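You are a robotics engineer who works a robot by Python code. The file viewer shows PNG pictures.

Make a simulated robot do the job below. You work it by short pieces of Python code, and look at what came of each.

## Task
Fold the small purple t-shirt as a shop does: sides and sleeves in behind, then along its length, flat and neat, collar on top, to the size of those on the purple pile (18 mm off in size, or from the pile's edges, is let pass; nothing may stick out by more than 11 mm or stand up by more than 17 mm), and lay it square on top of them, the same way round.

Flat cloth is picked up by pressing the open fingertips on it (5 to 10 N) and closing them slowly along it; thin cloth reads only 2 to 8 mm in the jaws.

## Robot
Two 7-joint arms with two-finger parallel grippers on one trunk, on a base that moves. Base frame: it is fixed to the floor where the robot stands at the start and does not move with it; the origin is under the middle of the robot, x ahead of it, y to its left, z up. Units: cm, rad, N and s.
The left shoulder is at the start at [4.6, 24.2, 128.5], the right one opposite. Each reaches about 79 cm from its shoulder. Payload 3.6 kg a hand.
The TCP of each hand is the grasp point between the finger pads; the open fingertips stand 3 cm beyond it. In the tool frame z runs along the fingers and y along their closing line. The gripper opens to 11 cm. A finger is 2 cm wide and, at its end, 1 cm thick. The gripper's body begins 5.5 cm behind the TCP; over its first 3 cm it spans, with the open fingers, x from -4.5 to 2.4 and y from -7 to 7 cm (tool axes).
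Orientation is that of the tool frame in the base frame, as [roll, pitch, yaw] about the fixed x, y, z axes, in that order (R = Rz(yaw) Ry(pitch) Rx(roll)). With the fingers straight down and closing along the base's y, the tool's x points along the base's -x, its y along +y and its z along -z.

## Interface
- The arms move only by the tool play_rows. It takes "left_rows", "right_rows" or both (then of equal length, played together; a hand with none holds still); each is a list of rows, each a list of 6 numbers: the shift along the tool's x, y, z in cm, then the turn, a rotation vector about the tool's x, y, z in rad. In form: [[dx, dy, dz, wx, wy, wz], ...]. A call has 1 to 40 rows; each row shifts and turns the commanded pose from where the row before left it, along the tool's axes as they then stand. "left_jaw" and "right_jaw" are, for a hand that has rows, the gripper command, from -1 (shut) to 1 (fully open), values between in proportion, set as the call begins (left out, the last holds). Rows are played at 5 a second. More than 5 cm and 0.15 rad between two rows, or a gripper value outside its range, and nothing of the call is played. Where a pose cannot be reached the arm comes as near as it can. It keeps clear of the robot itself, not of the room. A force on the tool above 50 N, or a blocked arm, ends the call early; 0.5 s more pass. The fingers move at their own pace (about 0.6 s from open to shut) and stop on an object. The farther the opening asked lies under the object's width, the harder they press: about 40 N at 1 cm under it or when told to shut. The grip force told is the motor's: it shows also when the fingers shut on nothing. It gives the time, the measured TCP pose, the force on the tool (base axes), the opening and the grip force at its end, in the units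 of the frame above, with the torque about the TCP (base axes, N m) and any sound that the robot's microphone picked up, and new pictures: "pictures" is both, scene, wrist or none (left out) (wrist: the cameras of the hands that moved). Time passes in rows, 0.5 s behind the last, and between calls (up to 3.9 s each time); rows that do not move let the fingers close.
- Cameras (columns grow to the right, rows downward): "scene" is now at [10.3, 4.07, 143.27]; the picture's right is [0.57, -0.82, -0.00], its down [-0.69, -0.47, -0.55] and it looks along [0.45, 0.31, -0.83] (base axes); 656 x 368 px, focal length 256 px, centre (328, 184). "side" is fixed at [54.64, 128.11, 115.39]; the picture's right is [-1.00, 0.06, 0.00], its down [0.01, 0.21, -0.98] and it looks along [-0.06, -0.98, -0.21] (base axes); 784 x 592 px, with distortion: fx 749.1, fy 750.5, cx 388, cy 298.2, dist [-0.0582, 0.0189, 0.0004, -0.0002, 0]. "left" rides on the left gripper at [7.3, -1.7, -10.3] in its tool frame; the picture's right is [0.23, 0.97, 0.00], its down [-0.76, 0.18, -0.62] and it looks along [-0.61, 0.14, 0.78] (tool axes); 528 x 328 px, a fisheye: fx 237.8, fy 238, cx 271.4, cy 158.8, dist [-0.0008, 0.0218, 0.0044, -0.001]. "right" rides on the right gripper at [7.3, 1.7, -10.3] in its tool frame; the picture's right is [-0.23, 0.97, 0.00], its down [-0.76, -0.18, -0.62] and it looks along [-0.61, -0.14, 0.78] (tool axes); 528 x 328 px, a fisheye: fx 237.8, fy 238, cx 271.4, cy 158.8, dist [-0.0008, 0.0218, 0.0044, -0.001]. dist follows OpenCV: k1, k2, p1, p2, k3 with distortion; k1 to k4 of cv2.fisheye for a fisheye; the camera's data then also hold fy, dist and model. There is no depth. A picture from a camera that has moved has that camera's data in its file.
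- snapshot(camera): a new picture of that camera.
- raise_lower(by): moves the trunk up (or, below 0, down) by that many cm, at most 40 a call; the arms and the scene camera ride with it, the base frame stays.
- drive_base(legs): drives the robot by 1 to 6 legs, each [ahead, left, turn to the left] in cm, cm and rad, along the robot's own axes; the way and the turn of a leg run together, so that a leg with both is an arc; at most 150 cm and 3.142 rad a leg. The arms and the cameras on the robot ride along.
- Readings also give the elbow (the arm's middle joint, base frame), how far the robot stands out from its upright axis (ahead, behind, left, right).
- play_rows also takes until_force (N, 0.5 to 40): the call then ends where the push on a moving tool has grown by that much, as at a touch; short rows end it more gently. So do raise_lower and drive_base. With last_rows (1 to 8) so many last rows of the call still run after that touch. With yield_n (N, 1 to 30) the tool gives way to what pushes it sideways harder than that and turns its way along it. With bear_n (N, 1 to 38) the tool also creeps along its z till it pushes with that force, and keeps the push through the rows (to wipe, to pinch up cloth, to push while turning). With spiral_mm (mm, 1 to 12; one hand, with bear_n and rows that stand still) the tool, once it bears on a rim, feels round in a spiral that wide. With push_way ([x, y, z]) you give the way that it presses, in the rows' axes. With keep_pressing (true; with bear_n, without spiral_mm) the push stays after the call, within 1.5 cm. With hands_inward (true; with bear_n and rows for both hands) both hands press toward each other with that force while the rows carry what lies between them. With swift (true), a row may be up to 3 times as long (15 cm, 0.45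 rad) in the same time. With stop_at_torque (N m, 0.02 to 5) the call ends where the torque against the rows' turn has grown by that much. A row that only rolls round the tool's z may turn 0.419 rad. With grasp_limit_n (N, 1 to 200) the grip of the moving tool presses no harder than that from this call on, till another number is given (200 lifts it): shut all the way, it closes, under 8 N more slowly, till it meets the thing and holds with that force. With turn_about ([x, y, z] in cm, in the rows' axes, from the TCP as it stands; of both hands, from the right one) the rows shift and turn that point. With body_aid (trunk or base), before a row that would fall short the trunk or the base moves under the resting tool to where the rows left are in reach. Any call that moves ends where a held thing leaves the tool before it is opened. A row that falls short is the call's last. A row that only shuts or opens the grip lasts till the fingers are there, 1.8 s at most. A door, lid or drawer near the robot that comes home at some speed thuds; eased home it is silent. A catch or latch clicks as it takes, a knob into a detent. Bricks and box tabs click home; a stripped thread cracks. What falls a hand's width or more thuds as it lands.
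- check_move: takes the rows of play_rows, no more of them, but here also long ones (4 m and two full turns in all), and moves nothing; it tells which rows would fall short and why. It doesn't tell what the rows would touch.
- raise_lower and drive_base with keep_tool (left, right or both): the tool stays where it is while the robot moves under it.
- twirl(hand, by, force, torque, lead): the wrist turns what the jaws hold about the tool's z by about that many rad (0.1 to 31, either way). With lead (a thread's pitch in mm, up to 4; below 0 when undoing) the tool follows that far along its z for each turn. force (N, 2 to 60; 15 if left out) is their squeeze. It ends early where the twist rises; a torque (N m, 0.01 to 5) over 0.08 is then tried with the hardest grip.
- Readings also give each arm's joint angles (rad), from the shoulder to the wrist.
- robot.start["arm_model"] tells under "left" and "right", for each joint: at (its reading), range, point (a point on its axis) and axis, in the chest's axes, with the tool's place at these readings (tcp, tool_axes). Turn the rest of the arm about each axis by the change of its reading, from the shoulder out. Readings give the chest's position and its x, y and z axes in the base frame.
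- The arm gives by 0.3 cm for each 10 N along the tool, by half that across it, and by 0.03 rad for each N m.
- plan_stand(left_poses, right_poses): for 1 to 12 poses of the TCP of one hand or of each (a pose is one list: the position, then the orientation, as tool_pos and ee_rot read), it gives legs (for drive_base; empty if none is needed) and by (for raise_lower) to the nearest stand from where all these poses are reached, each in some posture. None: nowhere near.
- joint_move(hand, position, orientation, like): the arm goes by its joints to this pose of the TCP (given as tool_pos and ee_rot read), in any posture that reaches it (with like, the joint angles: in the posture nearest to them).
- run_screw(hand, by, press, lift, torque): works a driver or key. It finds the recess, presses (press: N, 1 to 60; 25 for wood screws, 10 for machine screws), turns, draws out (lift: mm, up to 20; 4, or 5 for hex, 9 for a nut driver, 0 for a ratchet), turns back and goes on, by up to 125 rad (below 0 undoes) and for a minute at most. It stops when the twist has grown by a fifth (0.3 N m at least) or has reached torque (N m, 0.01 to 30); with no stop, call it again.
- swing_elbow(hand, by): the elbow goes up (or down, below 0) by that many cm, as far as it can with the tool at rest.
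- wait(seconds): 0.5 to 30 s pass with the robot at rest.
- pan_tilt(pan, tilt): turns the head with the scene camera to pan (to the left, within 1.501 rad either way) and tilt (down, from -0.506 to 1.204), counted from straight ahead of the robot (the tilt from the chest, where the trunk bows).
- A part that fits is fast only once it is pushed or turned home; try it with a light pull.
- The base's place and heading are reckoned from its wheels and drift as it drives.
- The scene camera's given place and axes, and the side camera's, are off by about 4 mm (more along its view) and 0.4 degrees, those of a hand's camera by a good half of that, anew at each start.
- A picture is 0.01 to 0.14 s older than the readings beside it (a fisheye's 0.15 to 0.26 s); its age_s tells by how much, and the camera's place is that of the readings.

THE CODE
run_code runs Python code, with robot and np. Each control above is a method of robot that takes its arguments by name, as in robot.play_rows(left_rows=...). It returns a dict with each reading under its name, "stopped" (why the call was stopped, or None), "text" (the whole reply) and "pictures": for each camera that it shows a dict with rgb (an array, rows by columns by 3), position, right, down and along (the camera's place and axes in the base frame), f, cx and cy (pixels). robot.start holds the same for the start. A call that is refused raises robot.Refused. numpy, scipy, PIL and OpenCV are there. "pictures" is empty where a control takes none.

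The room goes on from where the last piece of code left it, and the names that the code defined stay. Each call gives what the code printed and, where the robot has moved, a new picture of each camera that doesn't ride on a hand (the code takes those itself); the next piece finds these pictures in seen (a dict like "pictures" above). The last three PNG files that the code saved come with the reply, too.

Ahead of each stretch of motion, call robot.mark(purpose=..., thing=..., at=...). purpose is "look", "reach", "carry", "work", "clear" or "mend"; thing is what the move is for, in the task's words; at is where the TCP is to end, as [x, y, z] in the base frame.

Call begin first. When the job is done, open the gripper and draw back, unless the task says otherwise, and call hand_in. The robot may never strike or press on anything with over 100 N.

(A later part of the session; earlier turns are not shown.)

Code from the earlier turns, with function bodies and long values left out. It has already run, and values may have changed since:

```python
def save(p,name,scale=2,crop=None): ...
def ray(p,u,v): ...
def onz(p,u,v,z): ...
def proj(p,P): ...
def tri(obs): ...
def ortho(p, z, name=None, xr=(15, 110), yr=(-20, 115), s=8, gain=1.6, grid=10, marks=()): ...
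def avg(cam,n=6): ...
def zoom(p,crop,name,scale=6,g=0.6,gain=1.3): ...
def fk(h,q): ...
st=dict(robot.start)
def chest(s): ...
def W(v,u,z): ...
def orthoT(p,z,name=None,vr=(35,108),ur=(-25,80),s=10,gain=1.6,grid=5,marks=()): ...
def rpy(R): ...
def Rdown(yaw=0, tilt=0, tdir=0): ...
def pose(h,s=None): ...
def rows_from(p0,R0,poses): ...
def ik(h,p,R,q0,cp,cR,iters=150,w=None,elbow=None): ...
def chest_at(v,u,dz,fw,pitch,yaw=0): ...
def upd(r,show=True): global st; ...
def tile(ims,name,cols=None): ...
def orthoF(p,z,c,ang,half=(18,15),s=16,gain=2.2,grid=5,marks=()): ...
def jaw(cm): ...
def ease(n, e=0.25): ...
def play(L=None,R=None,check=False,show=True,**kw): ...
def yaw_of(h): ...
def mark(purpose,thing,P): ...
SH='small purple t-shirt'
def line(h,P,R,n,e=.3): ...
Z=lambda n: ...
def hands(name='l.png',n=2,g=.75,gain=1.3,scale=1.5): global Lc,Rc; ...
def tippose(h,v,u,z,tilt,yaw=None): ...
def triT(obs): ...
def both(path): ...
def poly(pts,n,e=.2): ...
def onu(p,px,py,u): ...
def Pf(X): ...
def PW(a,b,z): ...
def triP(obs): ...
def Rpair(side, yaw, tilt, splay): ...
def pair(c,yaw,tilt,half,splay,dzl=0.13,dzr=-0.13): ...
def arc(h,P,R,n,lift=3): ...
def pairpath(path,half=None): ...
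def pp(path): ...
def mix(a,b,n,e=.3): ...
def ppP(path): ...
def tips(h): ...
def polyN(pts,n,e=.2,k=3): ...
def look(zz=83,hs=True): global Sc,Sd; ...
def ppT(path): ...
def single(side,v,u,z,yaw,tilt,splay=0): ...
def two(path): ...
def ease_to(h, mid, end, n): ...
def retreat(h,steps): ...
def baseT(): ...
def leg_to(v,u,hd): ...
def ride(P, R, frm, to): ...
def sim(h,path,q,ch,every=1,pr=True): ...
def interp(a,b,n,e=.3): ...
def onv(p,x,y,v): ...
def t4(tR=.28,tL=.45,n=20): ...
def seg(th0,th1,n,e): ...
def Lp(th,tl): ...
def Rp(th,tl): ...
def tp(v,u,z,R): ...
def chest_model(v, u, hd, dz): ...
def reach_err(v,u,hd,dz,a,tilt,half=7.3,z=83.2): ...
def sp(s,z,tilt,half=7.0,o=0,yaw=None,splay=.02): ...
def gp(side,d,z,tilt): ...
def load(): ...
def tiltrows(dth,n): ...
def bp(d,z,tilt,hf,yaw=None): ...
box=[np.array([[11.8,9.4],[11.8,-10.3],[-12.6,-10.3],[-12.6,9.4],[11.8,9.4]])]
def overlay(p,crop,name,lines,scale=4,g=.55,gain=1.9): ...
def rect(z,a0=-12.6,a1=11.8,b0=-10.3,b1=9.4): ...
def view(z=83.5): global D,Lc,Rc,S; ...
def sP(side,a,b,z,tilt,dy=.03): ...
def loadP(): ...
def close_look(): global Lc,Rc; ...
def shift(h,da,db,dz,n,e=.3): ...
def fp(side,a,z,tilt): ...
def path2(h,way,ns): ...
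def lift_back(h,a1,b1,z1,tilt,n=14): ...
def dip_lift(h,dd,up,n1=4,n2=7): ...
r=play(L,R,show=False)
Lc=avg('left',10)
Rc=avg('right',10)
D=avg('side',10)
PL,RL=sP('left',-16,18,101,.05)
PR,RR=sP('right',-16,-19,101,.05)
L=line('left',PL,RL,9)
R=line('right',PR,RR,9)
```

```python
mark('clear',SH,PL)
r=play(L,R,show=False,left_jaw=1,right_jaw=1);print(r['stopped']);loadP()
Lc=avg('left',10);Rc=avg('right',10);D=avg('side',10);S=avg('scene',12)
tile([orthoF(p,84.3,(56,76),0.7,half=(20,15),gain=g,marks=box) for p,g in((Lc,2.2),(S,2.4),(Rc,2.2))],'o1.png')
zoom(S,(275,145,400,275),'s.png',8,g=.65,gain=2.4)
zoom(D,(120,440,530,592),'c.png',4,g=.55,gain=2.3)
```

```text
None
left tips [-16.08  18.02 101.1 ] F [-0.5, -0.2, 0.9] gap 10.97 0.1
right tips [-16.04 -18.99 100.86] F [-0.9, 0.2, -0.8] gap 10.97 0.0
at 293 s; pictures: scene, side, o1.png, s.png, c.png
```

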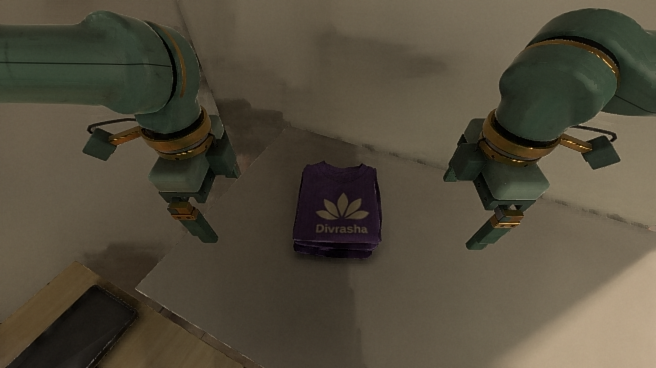

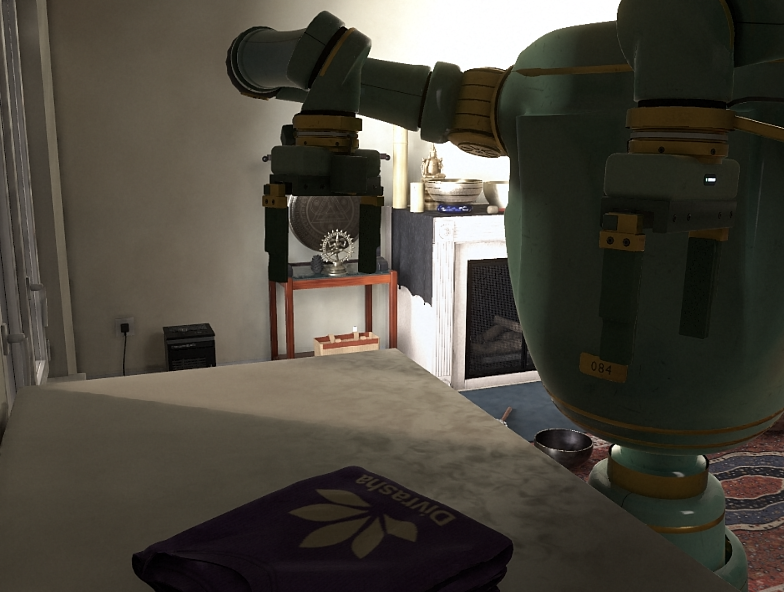

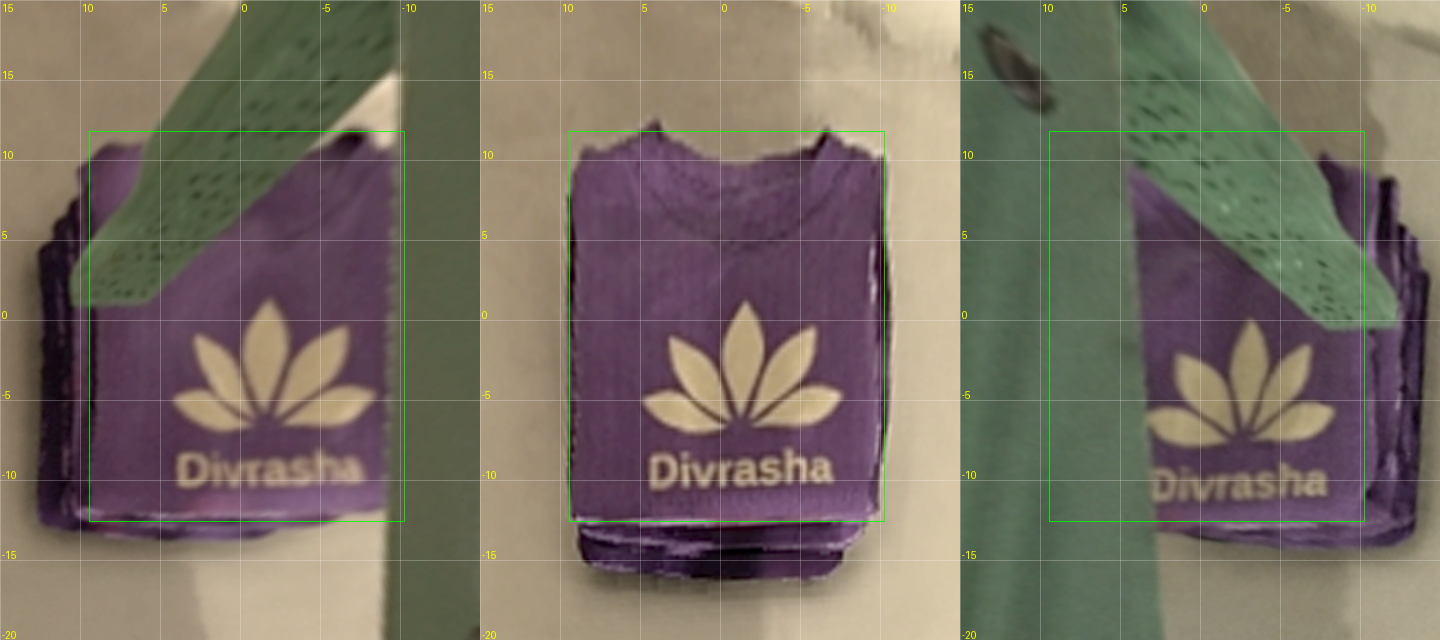

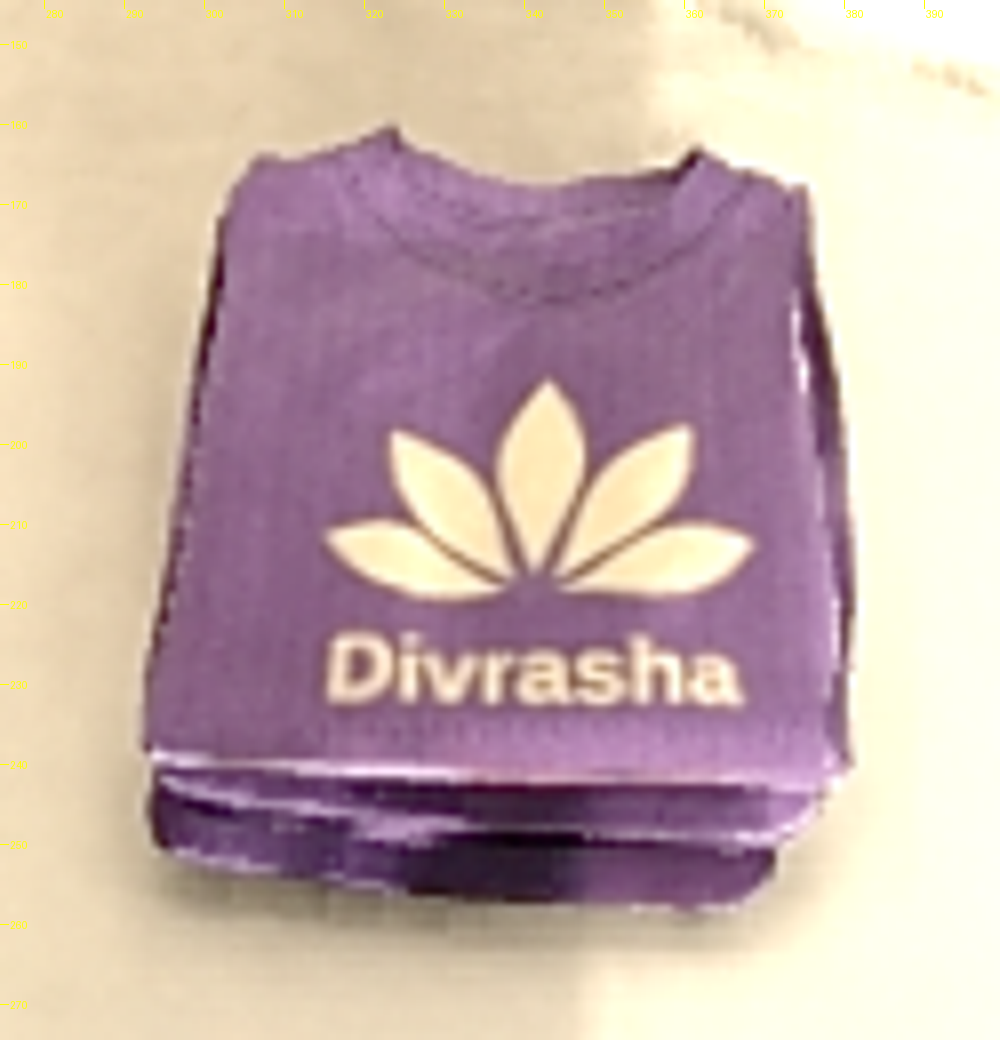

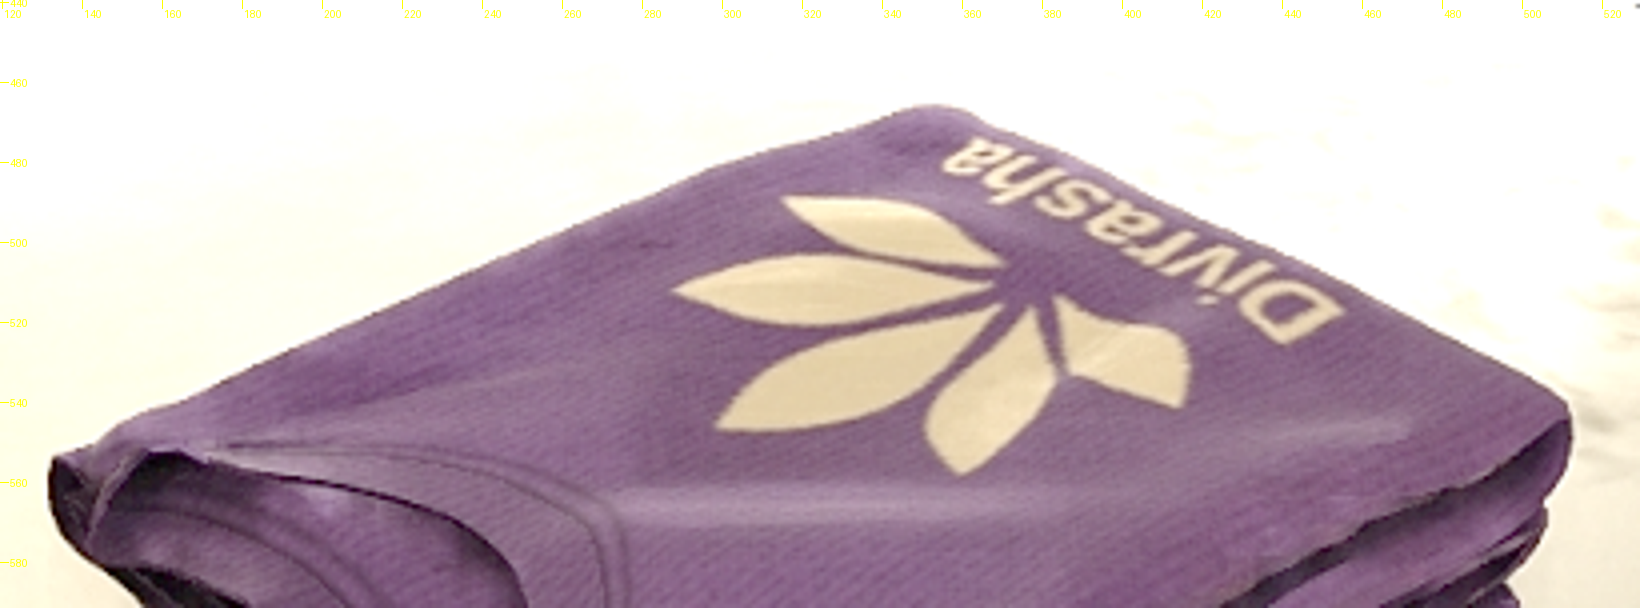

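Request:
hand_in()

```text
Handed in.
```

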